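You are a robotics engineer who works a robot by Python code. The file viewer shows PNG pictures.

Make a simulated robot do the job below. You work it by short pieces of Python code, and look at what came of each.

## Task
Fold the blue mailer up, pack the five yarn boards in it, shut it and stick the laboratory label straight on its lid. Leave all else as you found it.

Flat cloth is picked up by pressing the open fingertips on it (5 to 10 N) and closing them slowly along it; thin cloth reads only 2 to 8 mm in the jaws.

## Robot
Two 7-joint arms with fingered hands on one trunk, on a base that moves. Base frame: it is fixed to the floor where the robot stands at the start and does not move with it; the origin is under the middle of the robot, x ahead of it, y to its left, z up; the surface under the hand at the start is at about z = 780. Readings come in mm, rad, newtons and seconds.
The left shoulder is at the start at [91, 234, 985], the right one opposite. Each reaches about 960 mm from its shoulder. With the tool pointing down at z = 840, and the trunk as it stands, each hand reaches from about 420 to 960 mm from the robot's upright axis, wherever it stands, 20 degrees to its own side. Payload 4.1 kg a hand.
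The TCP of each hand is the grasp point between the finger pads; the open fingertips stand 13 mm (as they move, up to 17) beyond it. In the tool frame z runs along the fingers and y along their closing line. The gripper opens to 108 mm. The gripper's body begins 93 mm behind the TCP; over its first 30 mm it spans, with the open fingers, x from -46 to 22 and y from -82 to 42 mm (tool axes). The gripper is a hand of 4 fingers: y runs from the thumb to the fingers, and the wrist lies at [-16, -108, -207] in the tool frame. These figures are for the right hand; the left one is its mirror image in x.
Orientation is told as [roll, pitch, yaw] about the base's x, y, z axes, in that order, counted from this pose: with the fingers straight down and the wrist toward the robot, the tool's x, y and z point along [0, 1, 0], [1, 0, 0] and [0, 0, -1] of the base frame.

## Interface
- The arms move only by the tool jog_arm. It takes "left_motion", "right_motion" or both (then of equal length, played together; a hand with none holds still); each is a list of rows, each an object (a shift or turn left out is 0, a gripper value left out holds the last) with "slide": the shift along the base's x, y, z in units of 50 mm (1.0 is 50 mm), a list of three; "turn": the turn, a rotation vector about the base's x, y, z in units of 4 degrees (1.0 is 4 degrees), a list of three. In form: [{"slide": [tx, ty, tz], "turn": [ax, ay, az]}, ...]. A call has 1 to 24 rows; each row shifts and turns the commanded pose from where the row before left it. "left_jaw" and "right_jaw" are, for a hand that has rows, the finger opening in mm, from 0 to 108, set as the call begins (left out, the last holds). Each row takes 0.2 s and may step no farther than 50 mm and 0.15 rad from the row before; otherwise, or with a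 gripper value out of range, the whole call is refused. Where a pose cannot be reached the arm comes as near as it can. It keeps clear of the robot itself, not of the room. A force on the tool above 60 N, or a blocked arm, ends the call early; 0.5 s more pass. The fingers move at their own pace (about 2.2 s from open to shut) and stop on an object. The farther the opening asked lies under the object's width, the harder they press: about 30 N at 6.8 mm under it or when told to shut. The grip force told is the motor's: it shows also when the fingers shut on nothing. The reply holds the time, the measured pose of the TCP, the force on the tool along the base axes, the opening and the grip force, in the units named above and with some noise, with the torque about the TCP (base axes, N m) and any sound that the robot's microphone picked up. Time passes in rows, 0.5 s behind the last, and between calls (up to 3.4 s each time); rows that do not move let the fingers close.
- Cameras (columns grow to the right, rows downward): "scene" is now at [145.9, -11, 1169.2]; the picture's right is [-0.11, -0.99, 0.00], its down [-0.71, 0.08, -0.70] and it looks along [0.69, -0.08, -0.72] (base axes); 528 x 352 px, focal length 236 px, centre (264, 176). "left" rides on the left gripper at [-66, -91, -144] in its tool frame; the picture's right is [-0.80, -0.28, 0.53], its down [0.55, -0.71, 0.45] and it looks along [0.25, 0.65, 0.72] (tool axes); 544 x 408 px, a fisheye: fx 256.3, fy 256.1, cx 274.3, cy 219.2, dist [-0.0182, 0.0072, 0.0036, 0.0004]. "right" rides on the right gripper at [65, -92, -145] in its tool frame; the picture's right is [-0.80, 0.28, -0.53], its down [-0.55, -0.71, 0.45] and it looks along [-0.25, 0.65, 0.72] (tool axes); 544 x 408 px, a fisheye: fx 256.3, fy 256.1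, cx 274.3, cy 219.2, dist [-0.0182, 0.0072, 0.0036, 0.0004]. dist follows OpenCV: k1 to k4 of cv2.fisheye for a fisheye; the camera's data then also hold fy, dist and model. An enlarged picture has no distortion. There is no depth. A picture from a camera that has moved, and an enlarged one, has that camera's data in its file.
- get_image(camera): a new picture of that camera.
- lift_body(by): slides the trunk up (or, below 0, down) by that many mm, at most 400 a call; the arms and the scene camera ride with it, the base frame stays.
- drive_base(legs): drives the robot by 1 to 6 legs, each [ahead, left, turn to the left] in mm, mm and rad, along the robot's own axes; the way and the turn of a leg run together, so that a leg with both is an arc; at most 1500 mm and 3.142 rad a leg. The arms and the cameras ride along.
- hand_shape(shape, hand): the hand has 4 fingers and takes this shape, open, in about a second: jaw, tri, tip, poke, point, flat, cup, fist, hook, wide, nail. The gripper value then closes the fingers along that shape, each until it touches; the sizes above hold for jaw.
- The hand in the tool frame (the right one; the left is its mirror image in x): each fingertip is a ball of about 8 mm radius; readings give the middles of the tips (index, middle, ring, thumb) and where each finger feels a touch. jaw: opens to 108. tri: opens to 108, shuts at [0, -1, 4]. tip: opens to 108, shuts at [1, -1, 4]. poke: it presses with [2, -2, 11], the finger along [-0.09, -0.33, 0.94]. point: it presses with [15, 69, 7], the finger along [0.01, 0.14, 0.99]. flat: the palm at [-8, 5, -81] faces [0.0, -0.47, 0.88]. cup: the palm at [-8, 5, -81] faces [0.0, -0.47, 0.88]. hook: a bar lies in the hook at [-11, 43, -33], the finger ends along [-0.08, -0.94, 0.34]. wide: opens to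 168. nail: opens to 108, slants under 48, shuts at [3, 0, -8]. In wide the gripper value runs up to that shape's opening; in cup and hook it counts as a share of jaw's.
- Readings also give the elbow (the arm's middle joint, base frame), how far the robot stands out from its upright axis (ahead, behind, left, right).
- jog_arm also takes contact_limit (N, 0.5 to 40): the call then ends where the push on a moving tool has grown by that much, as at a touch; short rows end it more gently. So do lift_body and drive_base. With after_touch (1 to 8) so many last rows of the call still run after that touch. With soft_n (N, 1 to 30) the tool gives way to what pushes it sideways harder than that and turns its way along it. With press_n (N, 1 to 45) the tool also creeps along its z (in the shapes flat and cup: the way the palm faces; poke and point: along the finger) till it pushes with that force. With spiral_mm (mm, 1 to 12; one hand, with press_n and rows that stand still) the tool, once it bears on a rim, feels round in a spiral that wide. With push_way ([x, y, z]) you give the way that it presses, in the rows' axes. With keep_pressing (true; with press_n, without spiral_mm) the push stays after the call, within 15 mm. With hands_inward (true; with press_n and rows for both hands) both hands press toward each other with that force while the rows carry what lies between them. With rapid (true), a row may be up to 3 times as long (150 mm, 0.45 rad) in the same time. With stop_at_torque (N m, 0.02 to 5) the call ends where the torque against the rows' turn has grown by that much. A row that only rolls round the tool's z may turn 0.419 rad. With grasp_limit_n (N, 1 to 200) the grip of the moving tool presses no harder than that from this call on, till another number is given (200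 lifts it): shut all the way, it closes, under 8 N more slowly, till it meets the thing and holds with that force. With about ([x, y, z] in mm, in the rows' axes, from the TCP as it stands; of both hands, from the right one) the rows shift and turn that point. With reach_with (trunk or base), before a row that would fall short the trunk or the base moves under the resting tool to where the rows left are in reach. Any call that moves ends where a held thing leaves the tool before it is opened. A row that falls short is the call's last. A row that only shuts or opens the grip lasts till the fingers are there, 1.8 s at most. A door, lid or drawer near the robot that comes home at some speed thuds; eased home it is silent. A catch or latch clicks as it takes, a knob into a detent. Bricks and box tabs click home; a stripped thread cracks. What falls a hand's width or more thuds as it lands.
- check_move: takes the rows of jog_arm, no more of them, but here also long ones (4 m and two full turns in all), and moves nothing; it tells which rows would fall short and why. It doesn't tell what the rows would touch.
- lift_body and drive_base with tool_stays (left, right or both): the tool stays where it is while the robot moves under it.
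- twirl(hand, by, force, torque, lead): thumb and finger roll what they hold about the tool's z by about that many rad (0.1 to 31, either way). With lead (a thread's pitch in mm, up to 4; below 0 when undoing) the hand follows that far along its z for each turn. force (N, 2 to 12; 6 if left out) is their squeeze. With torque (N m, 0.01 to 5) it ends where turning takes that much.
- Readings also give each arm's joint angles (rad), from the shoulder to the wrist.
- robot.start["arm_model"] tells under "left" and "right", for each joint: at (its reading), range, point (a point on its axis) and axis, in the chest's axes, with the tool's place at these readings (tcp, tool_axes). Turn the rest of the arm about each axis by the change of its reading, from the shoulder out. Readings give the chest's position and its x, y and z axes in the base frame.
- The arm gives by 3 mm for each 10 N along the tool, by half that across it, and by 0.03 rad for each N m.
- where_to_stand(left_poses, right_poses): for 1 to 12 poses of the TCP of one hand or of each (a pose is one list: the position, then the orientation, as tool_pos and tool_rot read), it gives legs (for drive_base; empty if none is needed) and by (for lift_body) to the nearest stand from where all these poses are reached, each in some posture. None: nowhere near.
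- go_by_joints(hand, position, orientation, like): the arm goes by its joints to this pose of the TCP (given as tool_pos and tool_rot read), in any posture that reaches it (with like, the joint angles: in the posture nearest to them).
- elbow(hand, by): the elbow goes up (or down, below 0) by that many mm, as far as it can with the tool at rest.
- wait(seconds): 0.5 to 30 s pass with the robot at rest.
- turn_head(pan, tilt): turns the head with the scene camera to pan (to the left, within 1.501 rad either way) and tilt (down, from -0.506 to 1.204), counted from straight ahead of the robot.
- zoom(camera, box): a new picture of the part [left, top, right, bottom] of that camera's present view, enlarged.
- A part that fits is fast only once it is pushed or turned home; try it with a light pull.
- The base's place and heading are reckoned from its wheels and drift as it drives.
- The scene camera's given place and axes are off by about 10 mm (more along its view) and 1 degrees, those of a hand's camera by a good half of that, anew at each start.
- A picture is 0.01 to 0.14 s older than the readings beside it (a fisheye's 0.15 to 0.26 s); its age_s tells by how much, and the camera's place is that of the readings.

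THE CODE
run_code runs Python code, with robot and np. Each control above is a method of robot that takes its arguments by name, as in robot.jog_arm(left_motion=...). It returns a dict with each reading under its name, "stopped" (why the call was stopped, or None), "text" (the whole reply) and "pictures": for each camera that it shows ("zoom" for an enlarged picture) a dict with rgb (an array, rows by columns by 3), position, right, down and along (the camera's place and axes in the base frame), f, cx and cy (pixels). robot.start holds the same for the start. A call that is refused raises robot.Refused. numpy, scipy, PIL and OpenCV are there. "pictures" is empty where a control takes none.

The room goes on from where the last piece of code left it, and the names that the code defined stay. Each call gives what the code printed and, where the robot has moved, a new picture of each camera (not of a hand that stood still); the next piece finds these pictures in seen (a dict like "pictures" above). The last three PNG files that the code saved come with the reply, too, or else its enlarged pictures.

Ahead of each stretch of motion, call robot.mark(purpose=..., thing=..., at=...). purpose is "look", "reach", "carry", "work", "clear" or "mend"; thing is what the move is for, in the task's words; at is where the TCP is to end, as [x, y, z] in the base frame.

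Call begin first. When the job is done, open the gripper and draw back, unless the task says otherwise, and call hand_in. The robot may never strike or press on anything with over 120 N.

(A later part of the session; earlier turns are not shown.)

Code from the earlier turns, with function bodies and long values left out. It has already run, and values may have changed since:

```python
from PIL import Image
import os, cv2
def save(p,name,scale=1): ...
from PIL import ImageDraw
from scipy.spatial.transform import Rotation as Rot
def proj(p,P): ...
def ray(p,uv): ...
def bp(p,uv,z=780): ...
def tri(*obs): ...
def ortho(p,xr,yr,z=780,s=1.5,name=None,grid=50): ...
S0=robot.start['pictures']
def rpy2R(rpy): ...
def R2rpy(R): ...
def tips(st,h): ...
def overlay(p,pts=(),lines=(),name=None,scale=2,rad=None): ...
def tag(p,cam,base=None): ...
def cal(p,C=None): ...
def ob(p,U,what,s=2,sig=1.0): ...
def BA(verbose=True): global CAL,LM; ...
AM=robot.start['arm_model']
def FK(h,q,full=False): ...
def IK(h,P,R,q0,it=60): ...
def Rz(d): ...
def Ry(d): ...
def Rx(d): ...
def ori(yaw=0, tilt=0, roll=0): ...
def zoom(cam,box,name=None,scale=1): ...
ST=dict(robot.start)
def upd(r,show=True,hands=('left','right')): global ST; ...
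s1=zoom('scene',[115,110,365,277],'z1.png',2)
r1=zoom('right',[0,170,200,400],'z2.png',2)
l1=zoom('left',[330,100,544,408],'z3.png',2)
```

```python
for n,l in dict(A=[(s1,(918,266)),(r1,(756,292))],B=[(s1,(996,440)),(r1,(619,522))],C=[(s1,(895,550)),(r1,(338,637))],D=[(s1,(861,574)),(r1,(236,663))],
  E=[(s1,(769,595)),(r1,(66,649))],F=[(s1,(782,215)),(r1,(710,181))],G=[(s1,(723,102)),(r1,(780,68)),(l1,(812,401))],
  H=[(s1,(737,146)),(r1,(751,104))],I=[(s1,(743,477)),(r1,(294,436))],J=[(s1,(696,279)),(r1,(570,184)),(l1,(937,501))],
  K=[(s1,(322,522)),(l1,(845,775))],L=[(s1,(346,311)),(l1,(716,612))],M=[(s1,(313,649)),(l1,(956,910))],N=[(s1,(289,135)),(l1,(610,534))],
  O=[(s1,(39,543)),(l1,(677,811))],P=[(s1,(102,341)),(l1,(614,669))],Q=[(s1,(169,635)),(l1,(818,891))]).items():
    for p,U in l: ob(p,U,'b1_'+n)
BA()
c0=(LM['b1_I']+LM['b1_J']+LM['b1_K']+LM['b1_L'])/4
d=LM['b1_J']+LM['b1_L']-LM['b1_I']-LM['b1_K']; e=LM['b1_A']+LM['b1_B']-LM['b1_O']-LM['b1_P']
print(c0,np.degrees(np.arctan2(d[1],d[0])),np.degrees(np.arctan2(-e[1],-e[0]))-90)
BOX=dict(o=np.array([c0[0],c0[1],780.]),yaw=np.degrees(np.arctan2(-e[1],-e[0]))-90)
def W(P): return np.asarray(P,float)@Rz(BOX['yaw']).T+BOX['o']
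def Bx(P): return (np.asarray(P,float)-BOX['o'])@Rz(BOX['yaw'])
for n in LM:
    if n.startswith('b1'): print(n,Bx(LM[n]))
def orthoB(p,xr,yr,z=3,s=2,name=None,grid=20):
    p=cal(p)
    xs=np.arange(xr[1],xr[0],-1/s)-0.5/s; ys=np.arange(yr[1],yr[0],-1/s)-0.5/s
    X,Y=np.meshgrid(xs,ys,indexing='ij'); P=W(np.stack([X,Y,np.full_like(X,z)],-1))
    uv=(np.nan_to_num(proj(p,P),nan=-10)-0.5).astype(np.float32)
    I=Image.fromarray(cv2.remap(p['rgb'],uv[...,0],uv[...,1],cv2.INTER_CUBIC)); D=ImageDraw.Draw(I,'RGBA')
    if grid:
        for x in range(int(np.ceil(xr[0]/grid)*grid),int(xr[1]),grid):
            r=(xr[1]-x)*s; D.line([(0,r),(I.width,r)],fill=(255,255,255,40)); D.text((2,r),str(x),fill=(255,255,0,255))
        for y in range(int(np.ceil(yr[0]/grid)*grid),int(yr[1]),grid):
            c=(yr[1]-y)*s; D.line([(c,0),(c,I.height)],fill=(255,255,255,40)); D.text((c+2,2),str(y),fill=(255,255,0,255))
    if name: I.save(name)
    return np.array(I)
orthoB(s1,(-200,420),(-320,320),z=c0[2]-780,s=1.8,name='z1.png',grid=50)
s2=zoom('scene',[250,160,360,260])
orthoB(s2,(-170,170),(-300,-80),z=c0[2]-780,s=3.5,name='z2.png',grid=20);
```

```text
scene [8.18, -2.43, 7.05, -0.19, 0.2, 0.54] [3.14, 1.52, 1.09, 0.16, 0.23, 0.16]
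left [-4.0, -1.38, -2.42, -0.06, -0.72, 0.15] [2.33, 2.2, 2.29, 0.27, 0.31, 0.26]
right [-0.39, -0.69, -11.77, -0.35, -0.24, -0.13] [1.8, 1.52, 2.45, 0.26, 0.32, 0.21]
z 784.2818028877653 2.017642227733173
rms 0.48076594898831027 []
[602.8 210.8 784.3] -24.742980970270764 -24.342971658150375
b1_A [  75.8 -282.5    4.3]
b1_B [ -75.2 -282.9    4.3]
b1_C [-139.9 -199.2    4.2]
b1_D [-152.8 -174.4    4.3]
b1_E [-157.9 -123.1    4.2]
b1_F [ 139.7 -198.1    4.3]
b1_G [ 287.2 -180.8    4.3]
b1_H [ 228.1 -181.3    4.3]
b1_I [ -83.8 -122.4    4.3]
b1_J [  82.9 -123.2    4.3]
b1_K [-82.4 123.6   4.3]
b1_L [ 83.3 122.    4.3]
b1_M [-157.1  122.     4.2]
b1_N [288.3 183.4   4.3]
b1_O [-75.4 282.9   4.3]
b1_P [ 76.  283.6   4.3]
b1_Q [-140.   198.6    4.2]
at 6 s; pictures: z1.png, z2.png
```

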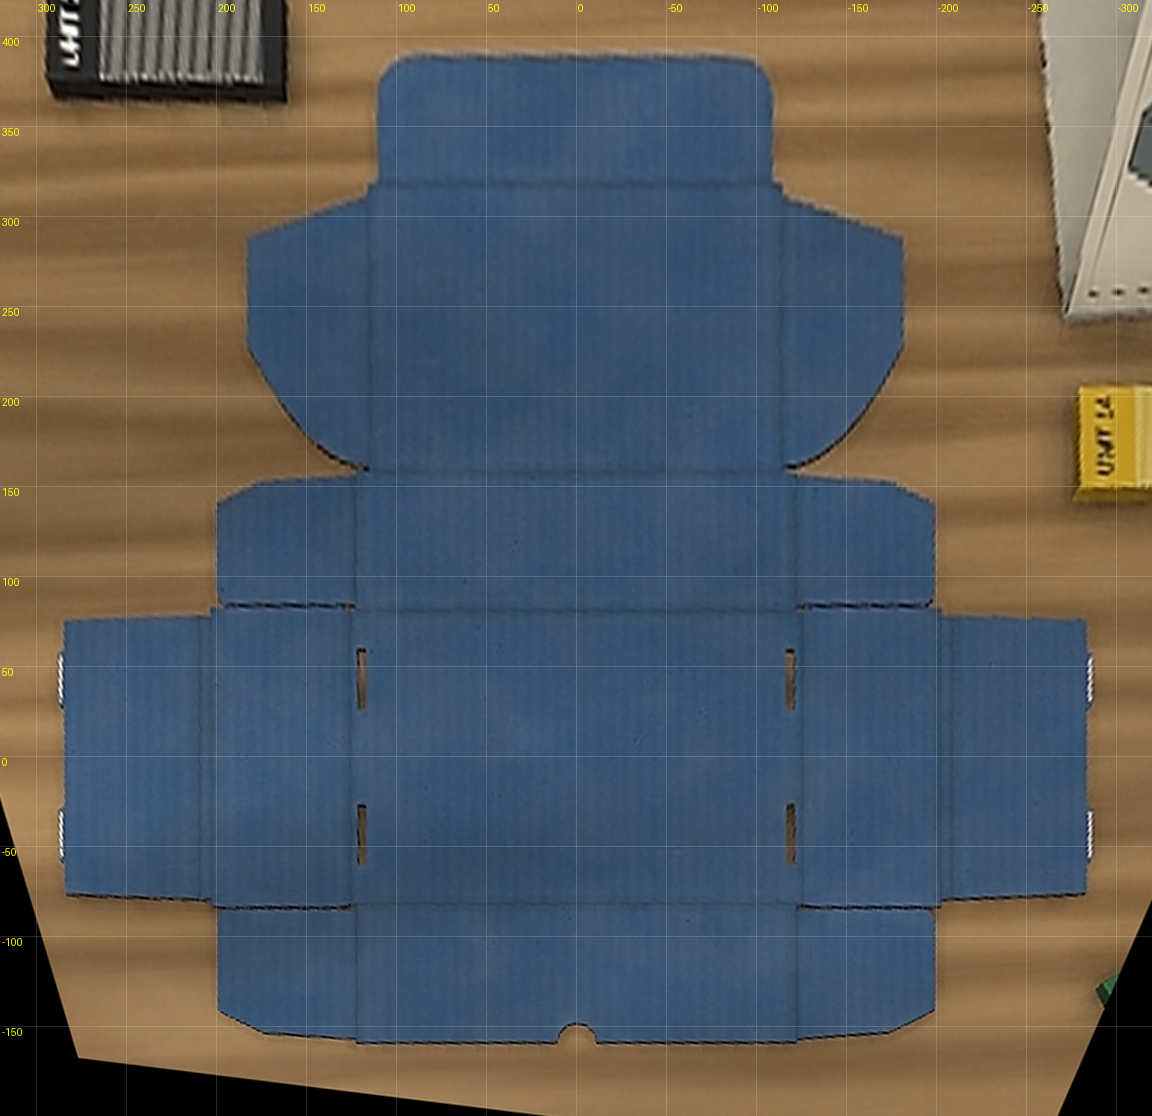

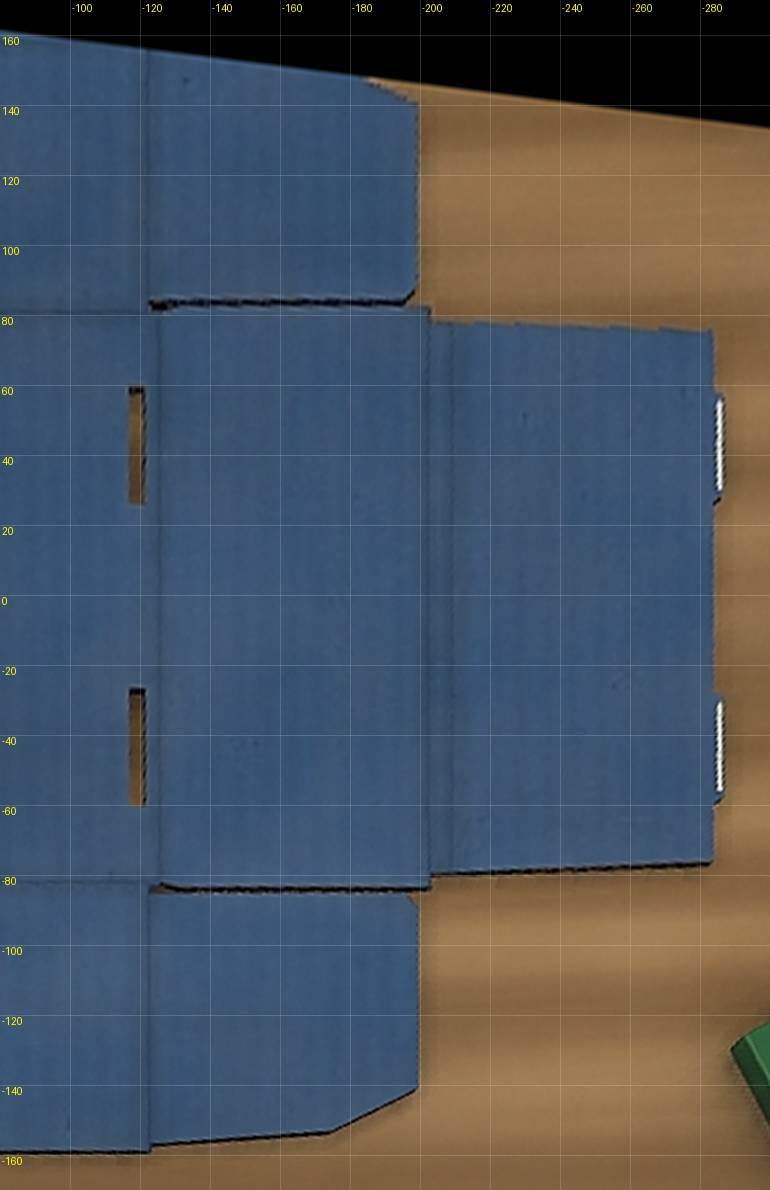

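```python
from scipy.spatial.transform import Slerp
def RB(R): return Rz(BOX['yaw'])@R          # box-frame orientation -> world
def pose(h): return np.array(ST[h+'_tool_pos'],float),rpy2R(ST[h+'_tool_rot'])
def poseB(h):
    P,R=pose(h); return Bx(P),Rz(-BOX['yaw'])@R
def tipsB(h): return Bx(tips(ST,h))
def chest(): return np.array(ST['chest position']),np.array(ST['chest axes']).T
def ikB(h,P,R,q0=None):
    cp,cR=chest(); q,ep,er=IK(h,cR.T@(W(P)-cp),cR.T@RB(R),ST[h+'_joint angles'] if q0 is None else q0)
    rg=np.array(AM[h]['range']); mg=np.minimum(q-rg[:,0],rg[:,1]-q)
    pts=FK(h,q,True)[3]@cR.T+cp
    return q,'err %.0f/%.0f margin %.2f(j%d) elbow %s wrist %s'%(ep,er,mg.min(),mg.argmin()+1,Bx(pts[3]).round(),Bx(pts[5]).round())
CMD={}
def sync(h): CMD[h]=pose(h)
def segs(h,wps,step,rstep,start=None):
    P0,R0_=CMD[h] if start is None else start; out=[]
    for w in wps:
        P1,R1=W(w[0]),(RB(w[1]) if w[1] is not None else R0_)
        st_=w[2] if len(w)>2 else step
        n=int(max(1,np.ceil(np.linalg.norm(P1-P0)/st_-1e-6),np.ceil(Rot.from_matrix(R1@R0_.T).magnitude()/rstep-1e-6)))
        sl=Slerp([0,1],Rot.from_matrix([R0_,R1]))
        out+=[(P0+(P1-P0)*i/n,sl(i/n).as_matrix()) for i in range(1,n+1)]
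        P0,R0_=P1,R1
    return out
def torows(h,ps,start=None):
    P0,R0_=CMD[h] if start is None else start; rows=[]
    for P,R in ps:
        rows.append(dict(slide=((P-P0)/50).tolist(),turn=(np.degrees(Rot.from_matrix(R@R0_.T).as_rotvec())/4).tolist())); P0,R0_=P,R
    return rows
def resample(h,ps,n):
    if len(ps)==n: return ps
    a=[CMD[h]]+ps; t=np.arange(len(a)); u=np.linspace(0,len(ps),n+1)[1:]
    sl=Slerp(t,Rot.from_matrix([x[1] for x in a])); Ps=np.array([x[0] for x in a])
    return [(np.array([np.interp(x,t,Ps[:,k]) for k in range(3)]),sl(x).as_matrix()) for x in u]
def report(r,hands):
    s='t=%.1f stopped=%s'%(r['clock'],r['stopped'])
    known=('clock','left_','right_','trunk','robot x','stands','chest','head')
    extra=[l for l in r['text'].split('\n') if not l.startswith(known)]+[l for l in r['text'].split('\n') if 'touch' in l or 'mean' in l]
    print(s,' | '.join(extra))
    for h in hands:
        P,R=poseB(h); Ri=Rz(-BOX['yaw'])
        print(' ',h,'P',P,'rpy',np.degrees(R2rpy(R)),'F',Ri@np.array(r[h+'_ft_force']),'T',np.round(Ri@np.array(r[h+'_ft_torque']),2).tolist(),'w',r[h+'_width'],'g',r[h+'_grasp_force'],'lag',Ri@(CMD[h][0]-pose(h)[0]))
def go(left=None,right=None,step=40,rstep=0.13,hold=0,check=False,quiet=False,**kw):
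    plan={h:segs(h,w,step,rstep) for h,w in (('left',left),('right',right)) if w is not None}
    n=max(len(p) for p in plan.values())
    plan={h:resample(h,p,n) for h,p in plan.items()}
    plan={h:p+[p[-1]]*hold for h,p in plan.items()}; n+=hold
    if check:
        for i in range(0,n,24):
            if i==0: print(n,'rows:',robot.check_move(**{h+'_motion':torows(h,resample(h,p,min(n,24))) for h,p in plan.items()})['text'])
        return
    k=int(np.ceil(n/24)); m=int(np.ceil(n/k))
    for i in range(0,n,m):
        args={h+'_motion':torows(h,p[i:i+m]) for h,p in plan.items()}
        r=upd(robot.jog_arm(**args,**kw),False)
        for h,p in plan.items():
            CMD[h]=p[i:i+m][-1]
            if r['stopped'] or 'press_n' in kw or 'soft_n' in kw: sync(h)
        if r['stopped']: break
    if not quiet: report(r,plan)
    return r
for h in ('left','right'): sync(h)
qR=[1.1,1.0,-0.58,2.0,1.04,-1.8,1.1]
for h,P,R,q0 in [('left',(-30,35,30),ori(-35,30),None),('right',(290,-150,60),ori(-19,-10),[1.1,1.3,-0.64,1.78,1.29,-1.43,0.66]),('right',(290,-150,5),ori(-19,-10),[1.1,1.3,-0.64,1.78,1.29,-1.43,0.66]),
   ('right',(290,-150,5),ori(-19,-20),[1.1,1.3,-0.64,1.78,1.29,-1.43,0.66]),('right',(-135,-50,5),ori(0,15),[1.1,1.3,-0.64,1.78,1.29,-1.43,0.66]),('right',(0,-260,5),ori(90,15),[1.1,1.3,-0.64,1.78,1.29,-1.43,0.66]),
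   ('right',(0,-120,35),ori(90,0),[1.1,1.3,-0.64,1.78,1.29,-1.43,0.66]),('right',(290,-150,5),ori(-19,-10),None)]:
    q,s=ikB(h,P,R,q0); print(h,P,np.round(q,2).tolist(),s)
print(poseB('left')[0],poseB('right')[0],Bx(chest()[0]))
```

```text
left (-30, 35, 30) [0.45, 0.72, -1.03, 2.33, -0.12, -0.98, 0.97] err 0/0 margin 0.19(j4) elbow [-301.  461.   56.] wrist [-182.  161.  155.]
right (290, -150, 60) [1.32, 0.49, -1.14, 1.0, 0.96, -1.33, 1.13] err 0/0 margin 0.68(j6) elbow [ -87. -298.  269.] wrist [ 218. -142.  283.]
right (290, -150, 5) [1.25, 0.44, -1.13, 0.93, 0.89, -1.26, 1.12] err 0/0 margin 0.75(j6) elbow [ -92. -287.  236.] wrist [ 218. -142.  228.]
right (290, -150, 5) [1.39, 0.27, -1.18, 0.46, 1.19, -1.24, 0.82] err 0/0 margin 0.43(j4) elbow [ -82. -210.  268.] wrist [ 255. -155.  236.]
right (-135, -50, 5) [0.21, 0.23, -1.1, 2.41, -0.57, -1.86, 0.92] err 0/0 margin 0.10(j4) elbow [-383. -295.  -50.] wrist [-293.  -66.  177.]
right (0, -260, 5) [0.52, 1.06, -0.45, 1.83, 1.95, -1.23, -1.02] err 0/0 margin 0.68(j4) elbow [-302. -548.  171.] wrist [  16. -418.  177.]
right (0, -120, 35) [0.9, 0.96, -0.87, 2.04, 1.59, -1.13, -0.45] err 0/0 margin 0.47(j4) elbow [-201. -493.  216.] wrist [  16. -228.  242.]
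right (290, -150, 5) [1.41, 0.45, -1.34, 0.51, -1.86, 1.07, -2.39] err 0/0 margin 0.47(j4) elbow [ -80. -273.  292.] wrist [ 218. -142.  228.]
[ 82.  227.5 260.6] [  70.8 -315.2  246.2] [-547.6    0.8  316.8]
at 6 s; pictures: none, as the robot has not moved
```

```python
RH=ori(-35,25)
robot.mark(purpose='reach',thing='blue mailer (hold its floor down)',at=W((-25,30,18)).tolist())
go(left=[((-25,30,60),RH),((-25,30,32),RH)],check=True)
r=go(left=[((-25,30,60),RH),((-25,30,32),RH,14)],step=25,left_jaw=0)
print(ST['left_fingertips'],ST['left_elbow'])
r=go(left=[((-25,30,8),RH,3)],contact_limit=3)
print(tipsB('left'))
```

```text
9 rows: every row is in reach
left fingertips at the last pose, as now bent (base frame): [[613.0, 196.0, 834.0], [630.0, 205.0, 835.0], [644.0, 216.0, 839.0], [570.0, 300.0, 785.0]]
t=10.0 stopped=None left joints allow a turn about the tool's z of: [3.665, -1.396]
  left P [-26.8  32.8  33.5] rpy [ -0.1 -24.8 -34.7] F [ 0.6 -0.4  0.3] T [-0.01, -0.02, 0.0] w 34.4 g 0.1 lag [ 1.8 -2.8 -1.5]
[[-8.0, 58.7, 3.7], [10.3, 4.1, 3.4], [27.8, 5.6, -0.6], [0.0, -15.9, 3.1]] [535.7, 740.8, 850.5]
t=12.1 stopped=stopped in row 8 (left hand): the force on the tool changed by as much as was asked; the commanded pose now lies on the row's line, as far along as the tool got left joints allow a turn about the tool's z of: [3.665, -1.571] | stopped in row 8 (left hand): the force on the tool changed by as much as was asked; the commanded pose now lies on the row's line, as far along as the tool got
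  left P [-25.9  32.3  16.6] rpy [ -0.1 -24.8 -34.7] F [0.4 0.2 0.3] T [-0.0, -0.02, 0.02] w 23.4 g 28.3 lag [0. 0. 0.]
[[  7.2  -0.6  30. ]
 [-17.2  38.4  15. ]
 [  6.3  42.6  25.2]
 [-24.   26.6  17.9]]
at 12 s; pictures: scene, left
```

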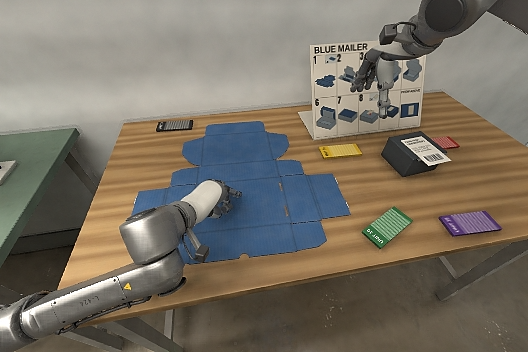

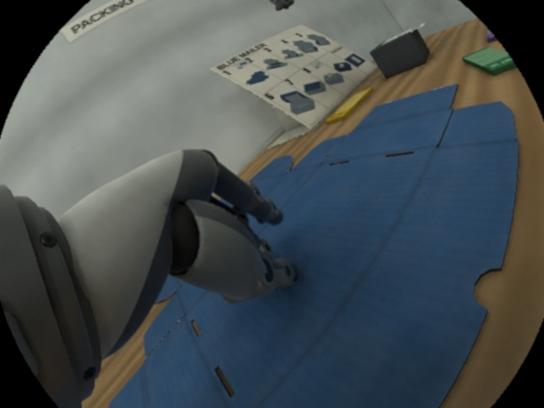

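```python
print(r['text'])
a=zoom('scene',[180,160,268,219],'z1.png',2)
b=zoom('left',[200,160,340,320],'z2.png',2)
```

```text
clock: 12.1
left_tool_pos: [592.5, 250.9, 796.6]
left_tool_rot: [-0.002, -0.433, -1.031]
left_ft_force: [0.4, 0.0, 0.3]
left_ft_torque: [-0.01, -0.02, 0.02]
left_width: 23.4
left_grasp_force: 28.3
left_shape: jaw
left_fingertips: [[-8.1, 47.3, 7.1], [10.0, 2.7, 3.0], [26.8, 22.3, 0.8], [-3.6, 4.9, 0.8]]
left_joint angles: [0.496, 0.71, -1.049, 2.314, -0.028, -1.058, 0.942]
left_elbow: [526.3, 744.3, 842.8]
right_tool_pos: [537.3, -105.8, 1026.5]
right_tool_rot: [0.001, 0.001, -0.421]
right_ft_force: [0.3, -0.1, 0.1]
right_ft_torque: [-0.01, -0.01, 0.0]
right_width: 107.8
right_grasp_force: 0.1
right_shape: jaw
right_fingertips: [[9.4, 61.6, 4.1], [-9.6, 62.1, 4.2], [-28.1, 61.8, -0.2], [-7.0, -61.1, 1.7]]
right_joint angles: [1.112, 1.337, -0.644, 1.778, -1.854, 1.431, -2.478]
right_elbow: [133.8, -191.4, 1137.5]
left joints allow a turn about the tool's z of: [3.665, -1.571]
trunk travel left (down, up): [-606.0, 334.0]
robot x, y, heading: [98.6, 437.1, -0.414]
stands out: [704.0, 289.0, 527.0, 640.0]
chest position: [102.5, 438.0, 1098.1]
chest axes: [[0.9118, -0.4106, -0.0035], [0.4106, 0.9118, 0.0008], [0.0029, -0.0022, 1.0]]
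head pan, tilt: [-0.115, 0.794]
stopped in row 8 (left hand): the force on the tool changed by as much as was asked; the commanded pose now lies on the row's line, as far along as the tool got
at 15 s; pictures: z1.png, z2.png
```

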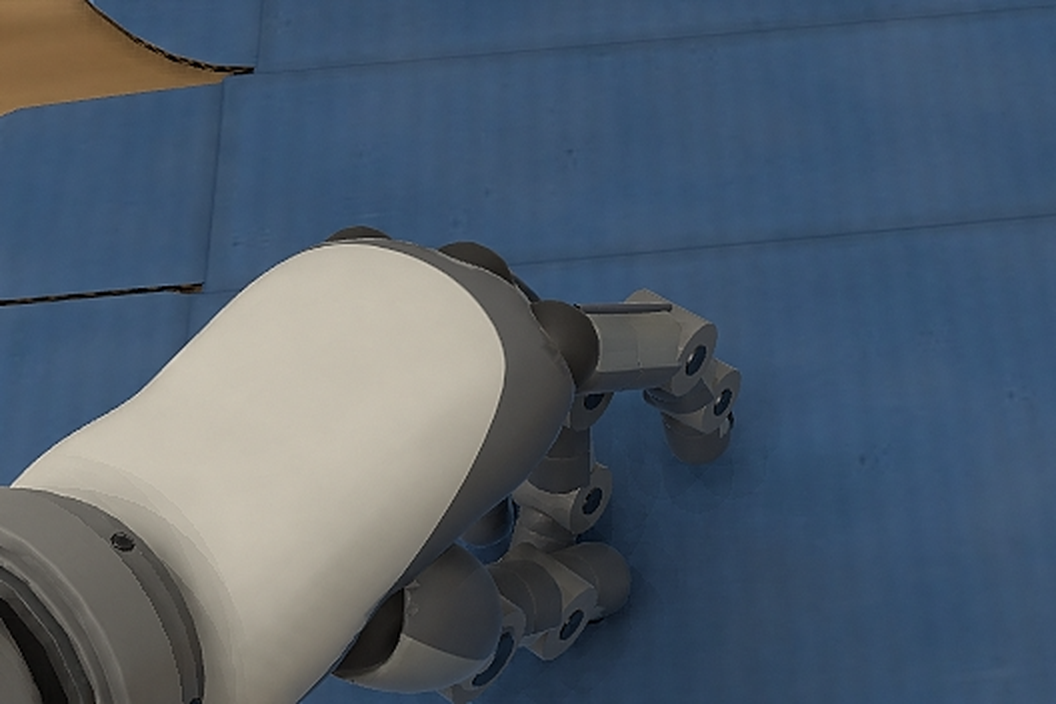

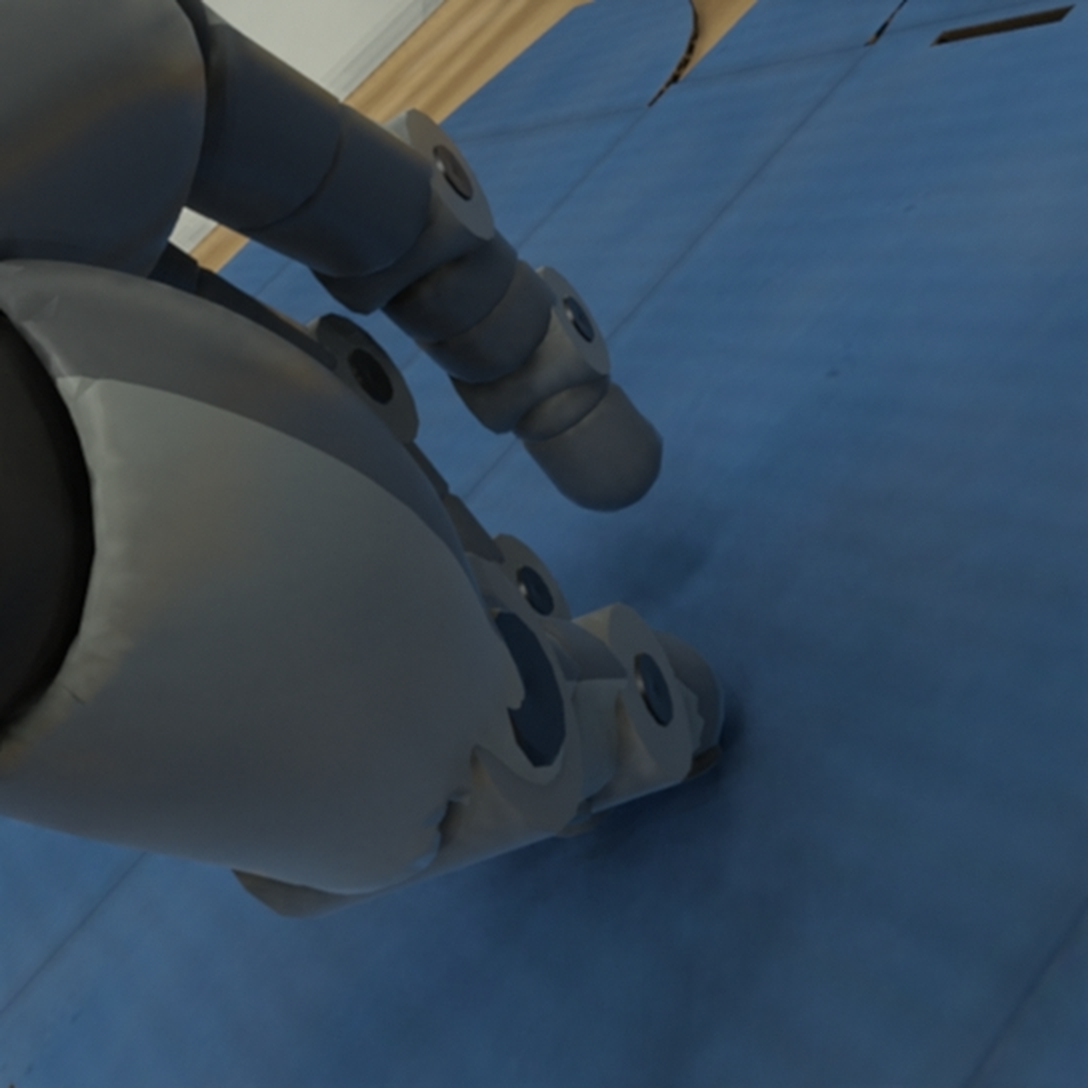

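```python
robot.mark(purpose='reach',thing="blue mailer (far edge of the lid's wing)",at=W((290,-145,70)).tolist())
r=upd(robot.hand_shape(shape='nail',hand='right'),False); print(ST['right_fingertips'],ST['right_width'])
RS=ori(-19,-10)
r=upd(robot.go_by_joints(hand='right',position=W((270,-150,100)).tolist(),orientation=R2rpy(RB(RS)).tolist(),like=[1.32,0.6,-1.0,1.1,0.96,-1.33,1.13]),False)
sync('right'); report(r,['right','left']); print(ST['right_joint angles'],ST['left_fingertips'])
r=go(right=[((290,-142,45),RS)],step=10,right_jaw=40,hold=2)
print(ST['right_fingertips'],tipsB('right'))
```

```text
[[-0.7, 61.5, 2.5], [-9.7, -4.3, -49.0], [-26.8, -9.1, -53.6], [-7.0, -61.1, 1.7]] 99.9
t=20.8 stopped=None 
  right P [ 271.3 -150.7  100.1] rpy [ -0.   10.1 -19. ] F [0.3 0.8 0.4] T [-0.05, -0.02, 0.05] w 99.8 g 0.1 lag [0. 0. 0.]
  left P [-25.9  32.5  16.4] rpy [ -0.2 -24.8 -34.7] F [-0.4 -0.6 -0.1] T [0.0, -0.03, -0.01] w 0.1 g 30.3 lag [-0.  -0.2  0.2]
[1.293, 0.546, -1.014, 1.176, 0.897, -1.478, 1.154] [[-11.9, 12.4, 6.3], [12.3, -8.0, -2.0], [26.7, 3.9, -0.5], [-5.2, 10.6, -2.9]]
t=23.0 stopped=None right joints allow a turn about the tool's z of: [0.524, -1.047] | left_mean force: [0.05, 0.23, 0.07] | right_mean force: [0.28, 0.04, -0.15]
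  right P [ 288.8 -141.8   45.6] rpy [ -0.   10.1 -19. ] F [ 0.9  0.4 -0.6] T [0.04, -0.0, -0.03] w 39.9 g 0.0 lag [ 1.2 -0.2 -0.6]
[[0.1, 28.3, -7.0], [-9.5, -3.6, -50.1], [-27.4, -6.9, -59.9], [-1.2, -27.5, -9.0]] [[ 316.3 -151.1   47.5]
 [ 290.7 -152.5   95.6]
 [ 283.4 -168.9  105.8]
 [ 264.3 -134.6   59.3]]
at 23 s; pictures: scene, right, left
```

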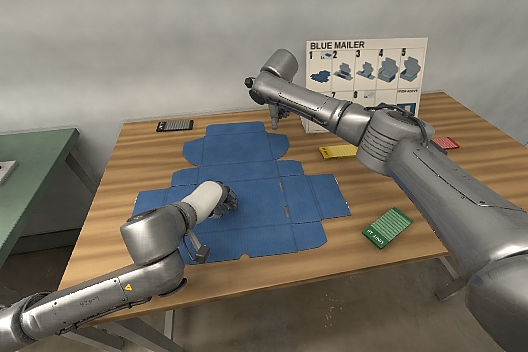

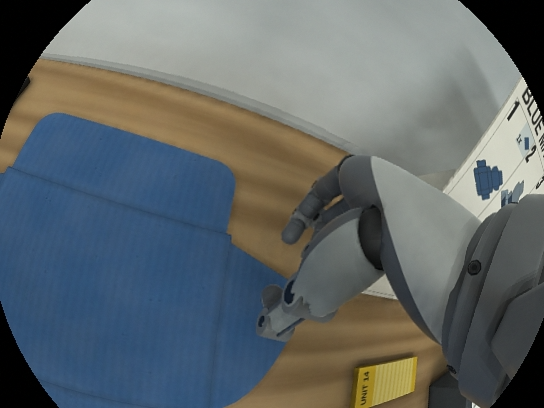

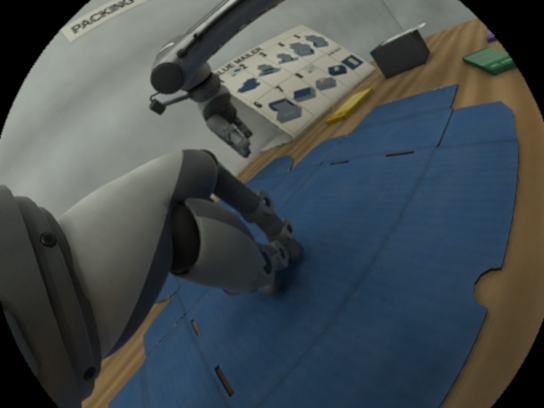

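```python
a=zoom('right',[235,200,345,350],'z1.png',2)
b=zoom('scene',[240,80,328,139],'z2.png',2)
c=zoom('left',[205,105,275,175],'z3.png',2)
overlay(cal(a),tips(ST,'right')[[0,3]],name='z1.png',rad=8)
overlay(cal(b),tips(ST,'right')[[0,3]],name='z2.png',rad=8)
overlay(cal(c),tips(ST,'right')[[0,3]],name='z3.png',rad=8);
```

```text
at 23 s; pictures: z1.png, z2.png, z3.png
```

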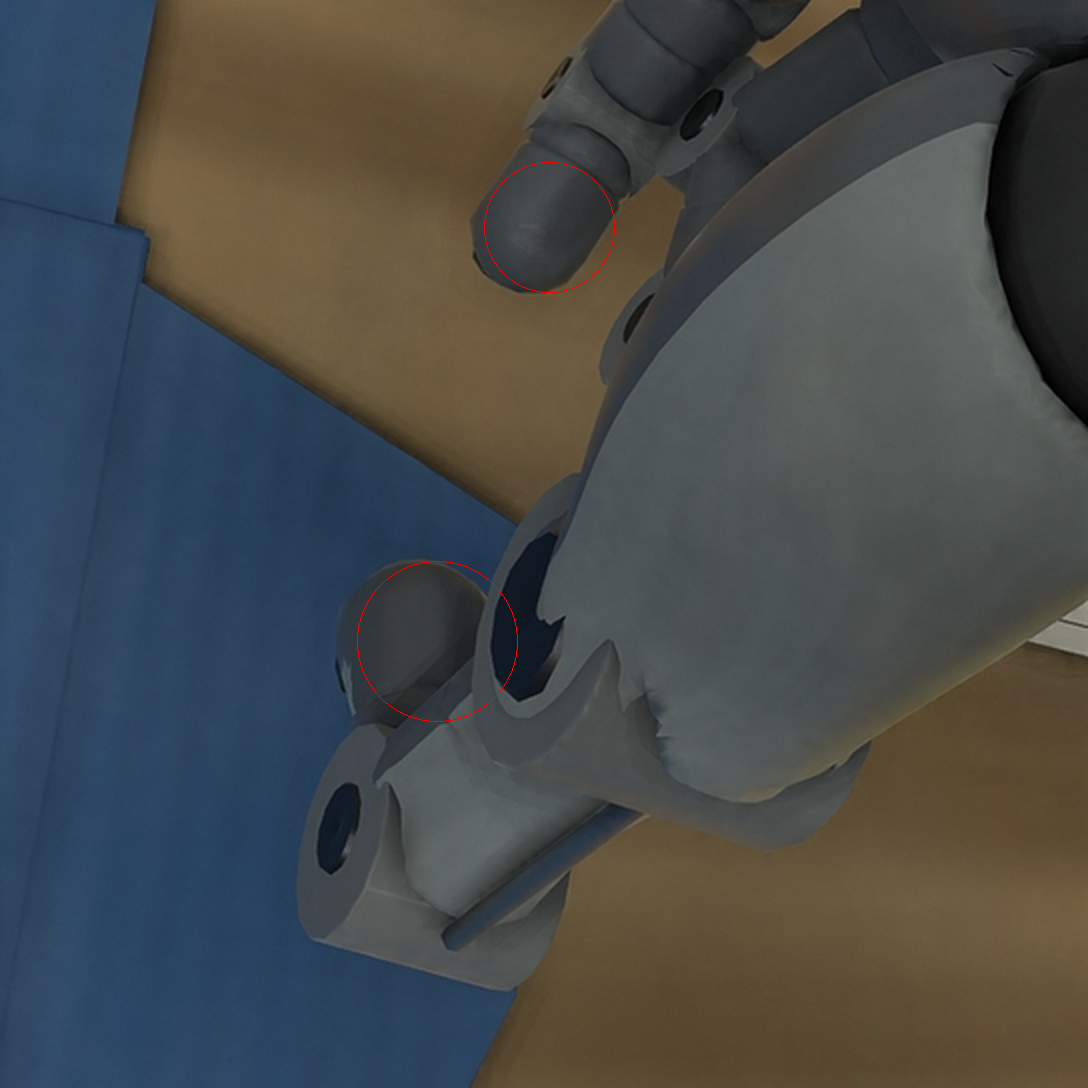

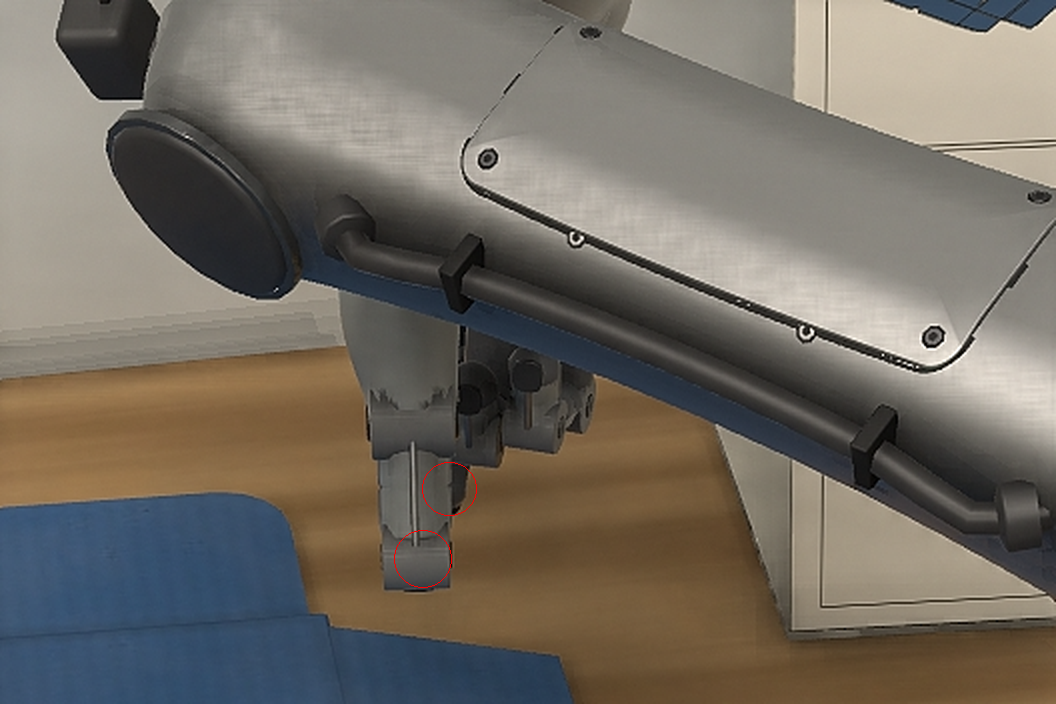

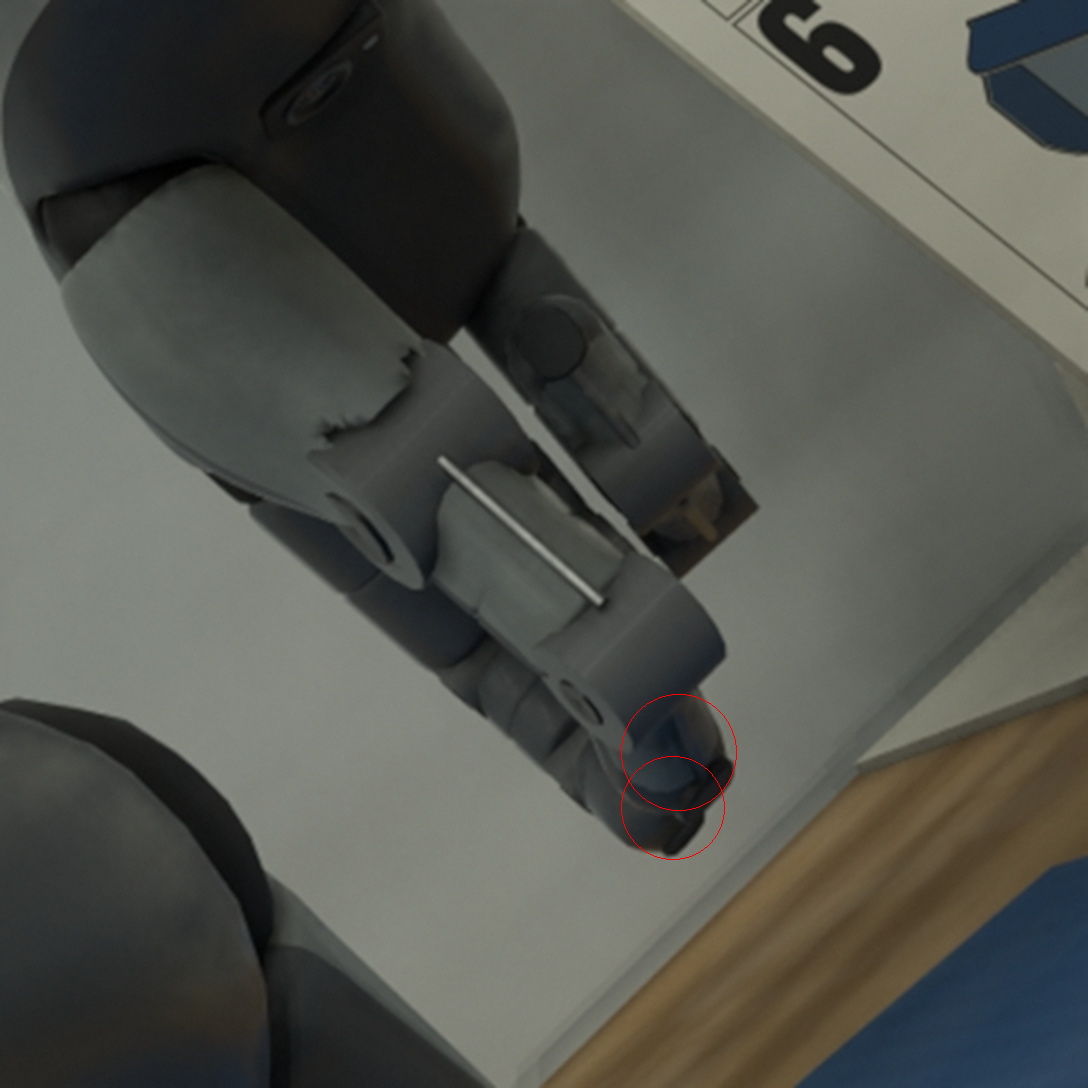

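```python
ob(a,(533,232),tips(ST,'right')[0],sig=6); ob(a,(415,640),tips(ST,'right')[3],sig=6)
ob(c,(672,800),tips(ST,'right')[0],sig=6)
r2=zoom('right',[90,140,300,400],'z1.png',2)
robot.mark(purpose='work',thing='blue mailer (hold its floor down)',at=W((-26,32,12)).tolist())
r=go(left=[(poseB('left')[0],None)],hold=7,press_n=12,push_way=[0,0,-1],keep_pressing=True)
print(tipsB('left'),ST['left_fingertips'])
orthoB(r2,(200,400),(-220,-40),z=3,s=5,name='z2.png',grid=10);
```

```text
t=25.1 stopped=None left joints allow a turn about the tool's z of: [3.84, -1.571] | left_mean force: [0.49, -2.02, 12.07] | left_touch: [-, [8.5, -10.8, 5.1], -, -] | right_mean force: [0.08, 0.03, 0.03]
  left P [-26.4  32.3  12.7] rpy [  0.1 -25.  -34.9] F [ 1.  -0.7 12. ] T [0.14, 0.02, 0.0] w 0.1 g 29.8 lag [0. 0. 0.]
[[-21.8  14.6  12.2]
 [-26.1  45.5  12.7]
 [ -8.4  52.3  14.9]
 [-22.5  23.2  19.8]] [[-11.9, 12.4, 6.3], [11.0, -6.6, -3.1], [26.7, 3.9, -0.5], [-5.2, 10.6, -2.9]]
at 25 s; pictures: scene, left, z1.png, z2.png
```

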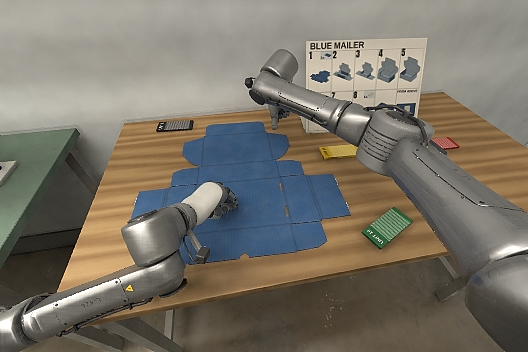

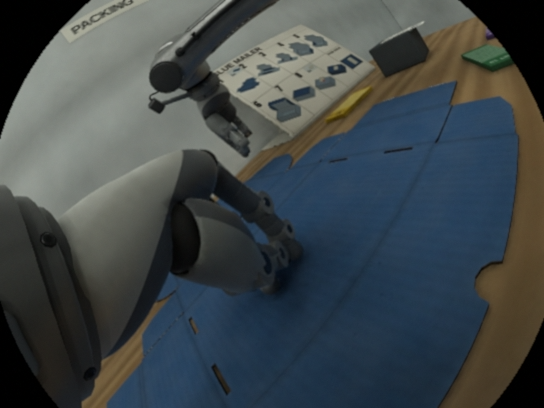

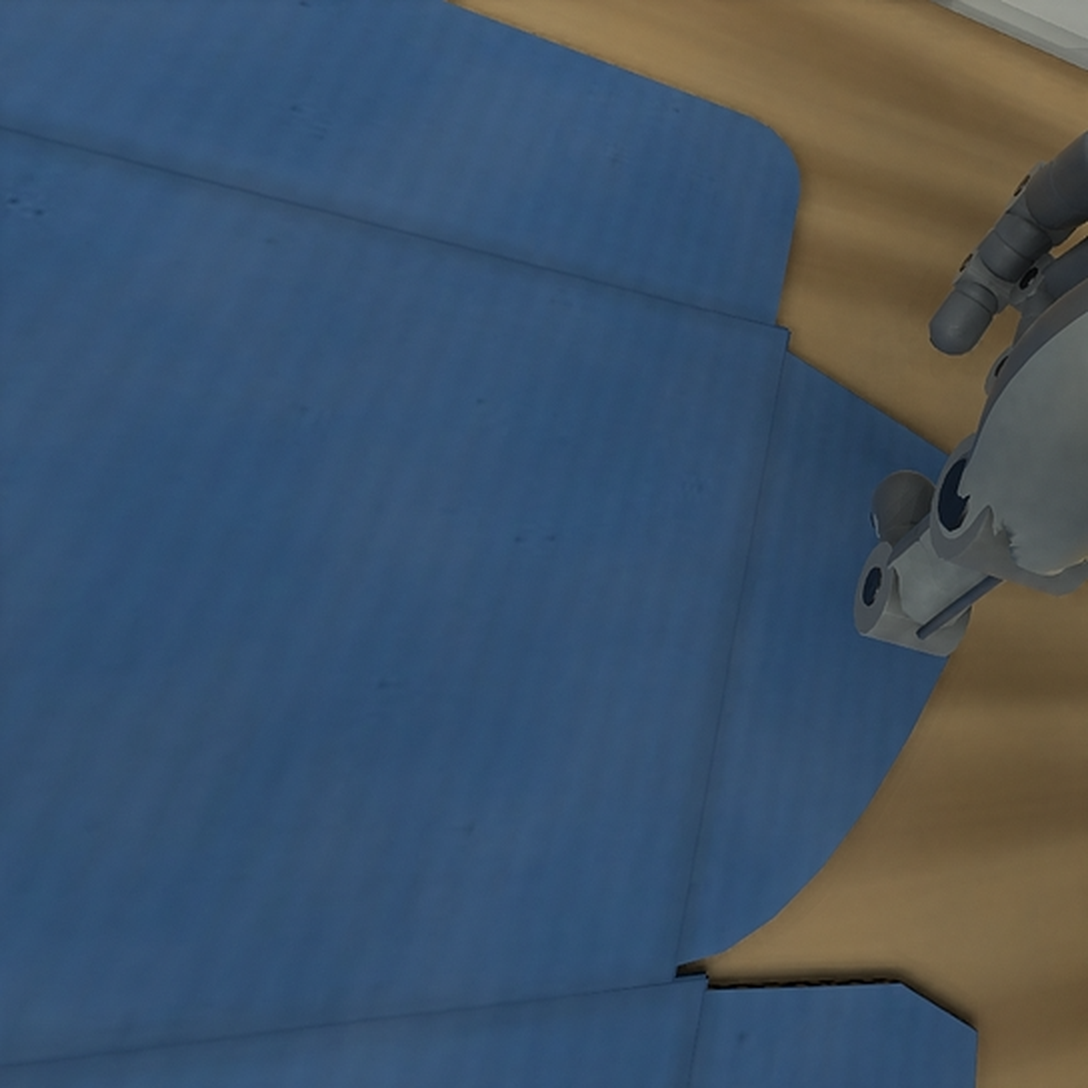

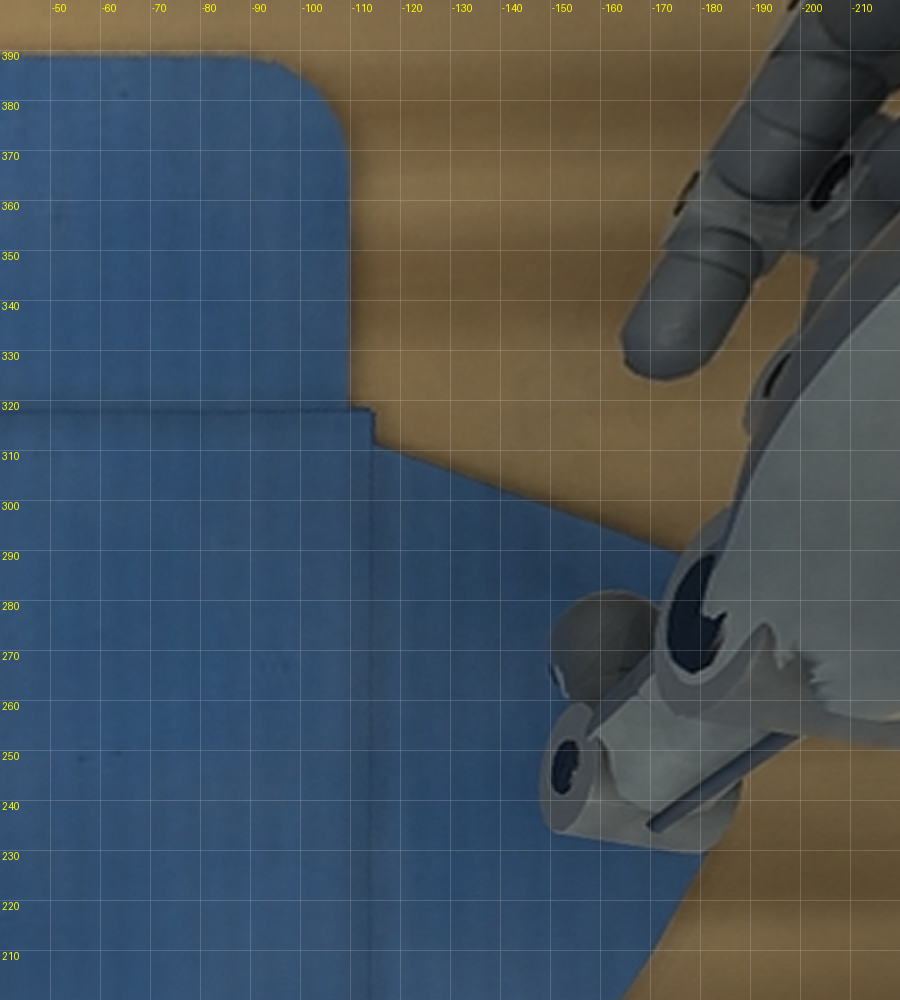

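```python
def tcp_for(tipP,R,tip): return np.array(tipP,float)-R@np.array(tip)
IDX=np.array(ST['right_fingertips'][0])
n=np.array([0.946,-0.326,0]); E0=np.array([302,-141,0.])
robot.mark(purpose='reach',thing="blue mailer (far edge of the lid's wing)",at=W(tcp_for(E0+[0,0,10],RS,IDX)).tolist())
r=go(right=[(tcp_for(E0+15*n+[0,0,18],RS,IDX),RS,15),(tcp_for(E0+15*n+[0,0,4],RS,IDX),RS,2)],contact_limit=2.5)
print(tipsB('right')[[0,3]])
P=poseB('right')[0]
r=go(right=[(P,RS),(P-12*n,RS,2)],hold=2,press_n=3,push_way=[0,0,-1])
print(tipsB('right')[[0,3]],ST['right_fingertips'])
a=zoom('right',[235,200,345,350],'z1.png',2)
```

```text
t=28.3 stopped=stopped in row 9 (right hand): the force on the tool changed by as much as was asked; the commanded pose now lies on the row's line, as far along as the tool got right joints allow a turn about the tool's z of: [0.524, -1.047] | stopped in row 9 (right hand): the force on the tool changed by as much as was asked; the commanded pose now lies on the row's line, as far along as the tool got | left_touch: [-, [9.9, -10.4, 4.3], -, -] | right_touch: [[4.7, 25.7, 1.3], -, -, -]
  right P [ 286.8 -137.2    6.2] rpy [  0.  10. -19.] F [ 0.1 -0.3  0.9] T [0.02, -0.01, 0.0] w 39.3 g 0.0 lag [0. 0. 0.]
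[[ 314.1 -145.6    8.7]
 [ 262.3 -130.    19.9]]
t=30.8 stopped=None right joints allow a turn about the tool's z of: [0.524, -1.222] | left_mean force: [0.04, -1.76, 12.47] | left_touch: [-, [9.7, -12.1, 5.7], -, -] | right_mean force: [3.75, -2.27, 4.38] | right_touch: [[0.4, 24.8, -0.7], -, -, -]
  right P [ 277.3 -132.9    6.8] rpy [  0.3   9.9 -18.7] F [ 4.9 -0.6  4.6] T [0.0, -0.13, 0.03] w 40.3 g 0.0 lag [0. 0. 0.]
[[ 304.8 -142.9    8.8]
 [ 252.7 -125.9   20.4]] [[-0.6, 28.4, -7.0], [-9.5, -3.6, -50.1], [-25.9, -8.2, -59.5], [-1.2, -27.5, -9.0]]
at 31 s; pictures: scene, right, z1.png
```

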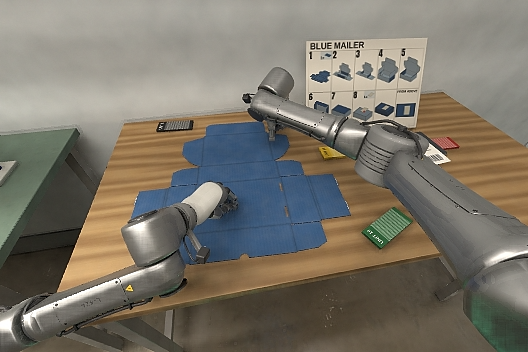

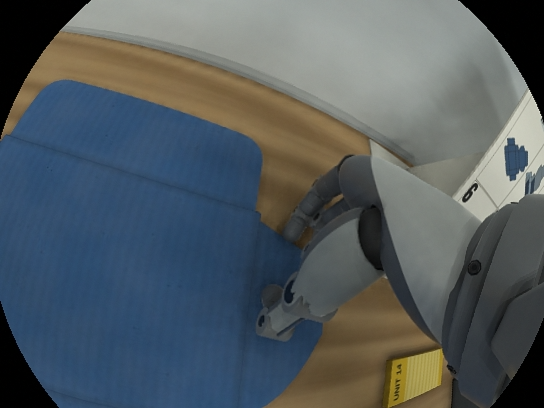

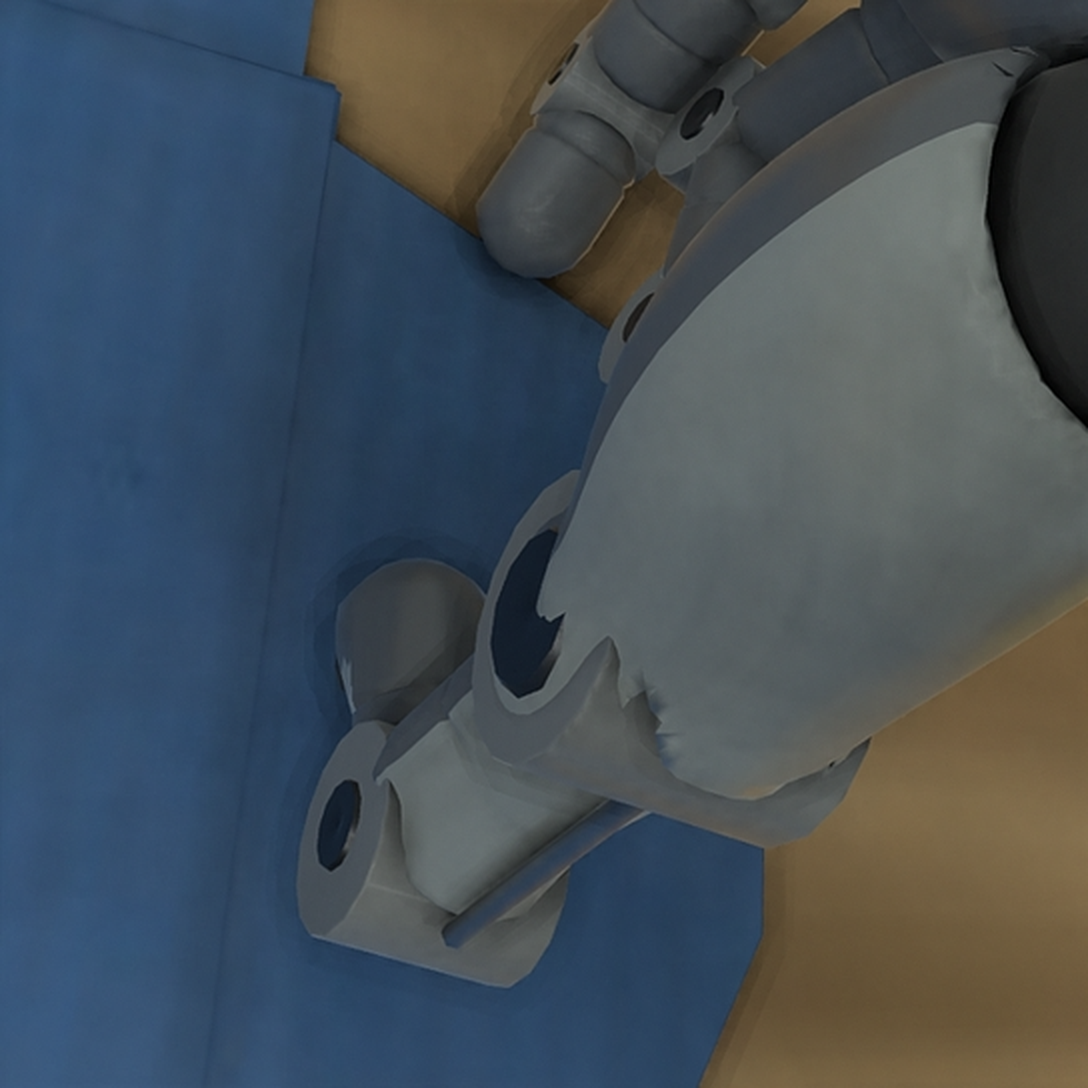

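```python
robot.mark(purpose='work',thing='blue mailer (raise the back wall by its lid)',at=W((275,-133,20)).tolist())
P=CMD['right'][0]; P=Bx(P)
r=go(right=[(P-1.0*n+[0,0,1],RS,1),(P-1.5*n+[0,0,4],RS,1.5),(P-2*n+[0,0,12],RS,3)],hold=2)
print(tipsB('right')[[0,3]],ST['right_fingertips'])
a=zoom('right',[235,200,345,350],'z1.png',2)
b=zoom('scene',[220,110,308,169],'z2.png',2)
```

```text
t=33.3 stopped=None right joints allow a turn about the tool's z of: [0.524, -1.222] | left_mean force: [0.04, 0.15, 12.23] | left_touch: [-, [9.2, -13.9, 2.6], -, -] | right_mean force: [2.64, -4.09, -0.05] | right_touch: [[-3.9, 25.2, 1.3], -, -, -]
  right P [ 273.6 -133.6   16. ] rpy [ -0.3  10.1 -19.4] F [ 4.5 -2.7  0.3] T [-0.0, -0.02, 0.01] w 39.3 g 0.0 lag [1.9 1.4 2.8]
[[ 300.9 -141.8   18.1]
 [ 249.2 -126.3   29.7]] [[1.3, 27.7, -7.1], [-9.5, -3.6, -50.1], [-25.9, -8.2, -59.5], [-1.2, -27.5, -9.0]]
at 33 s; pictures: scene, right, z1.png, z2.png
```

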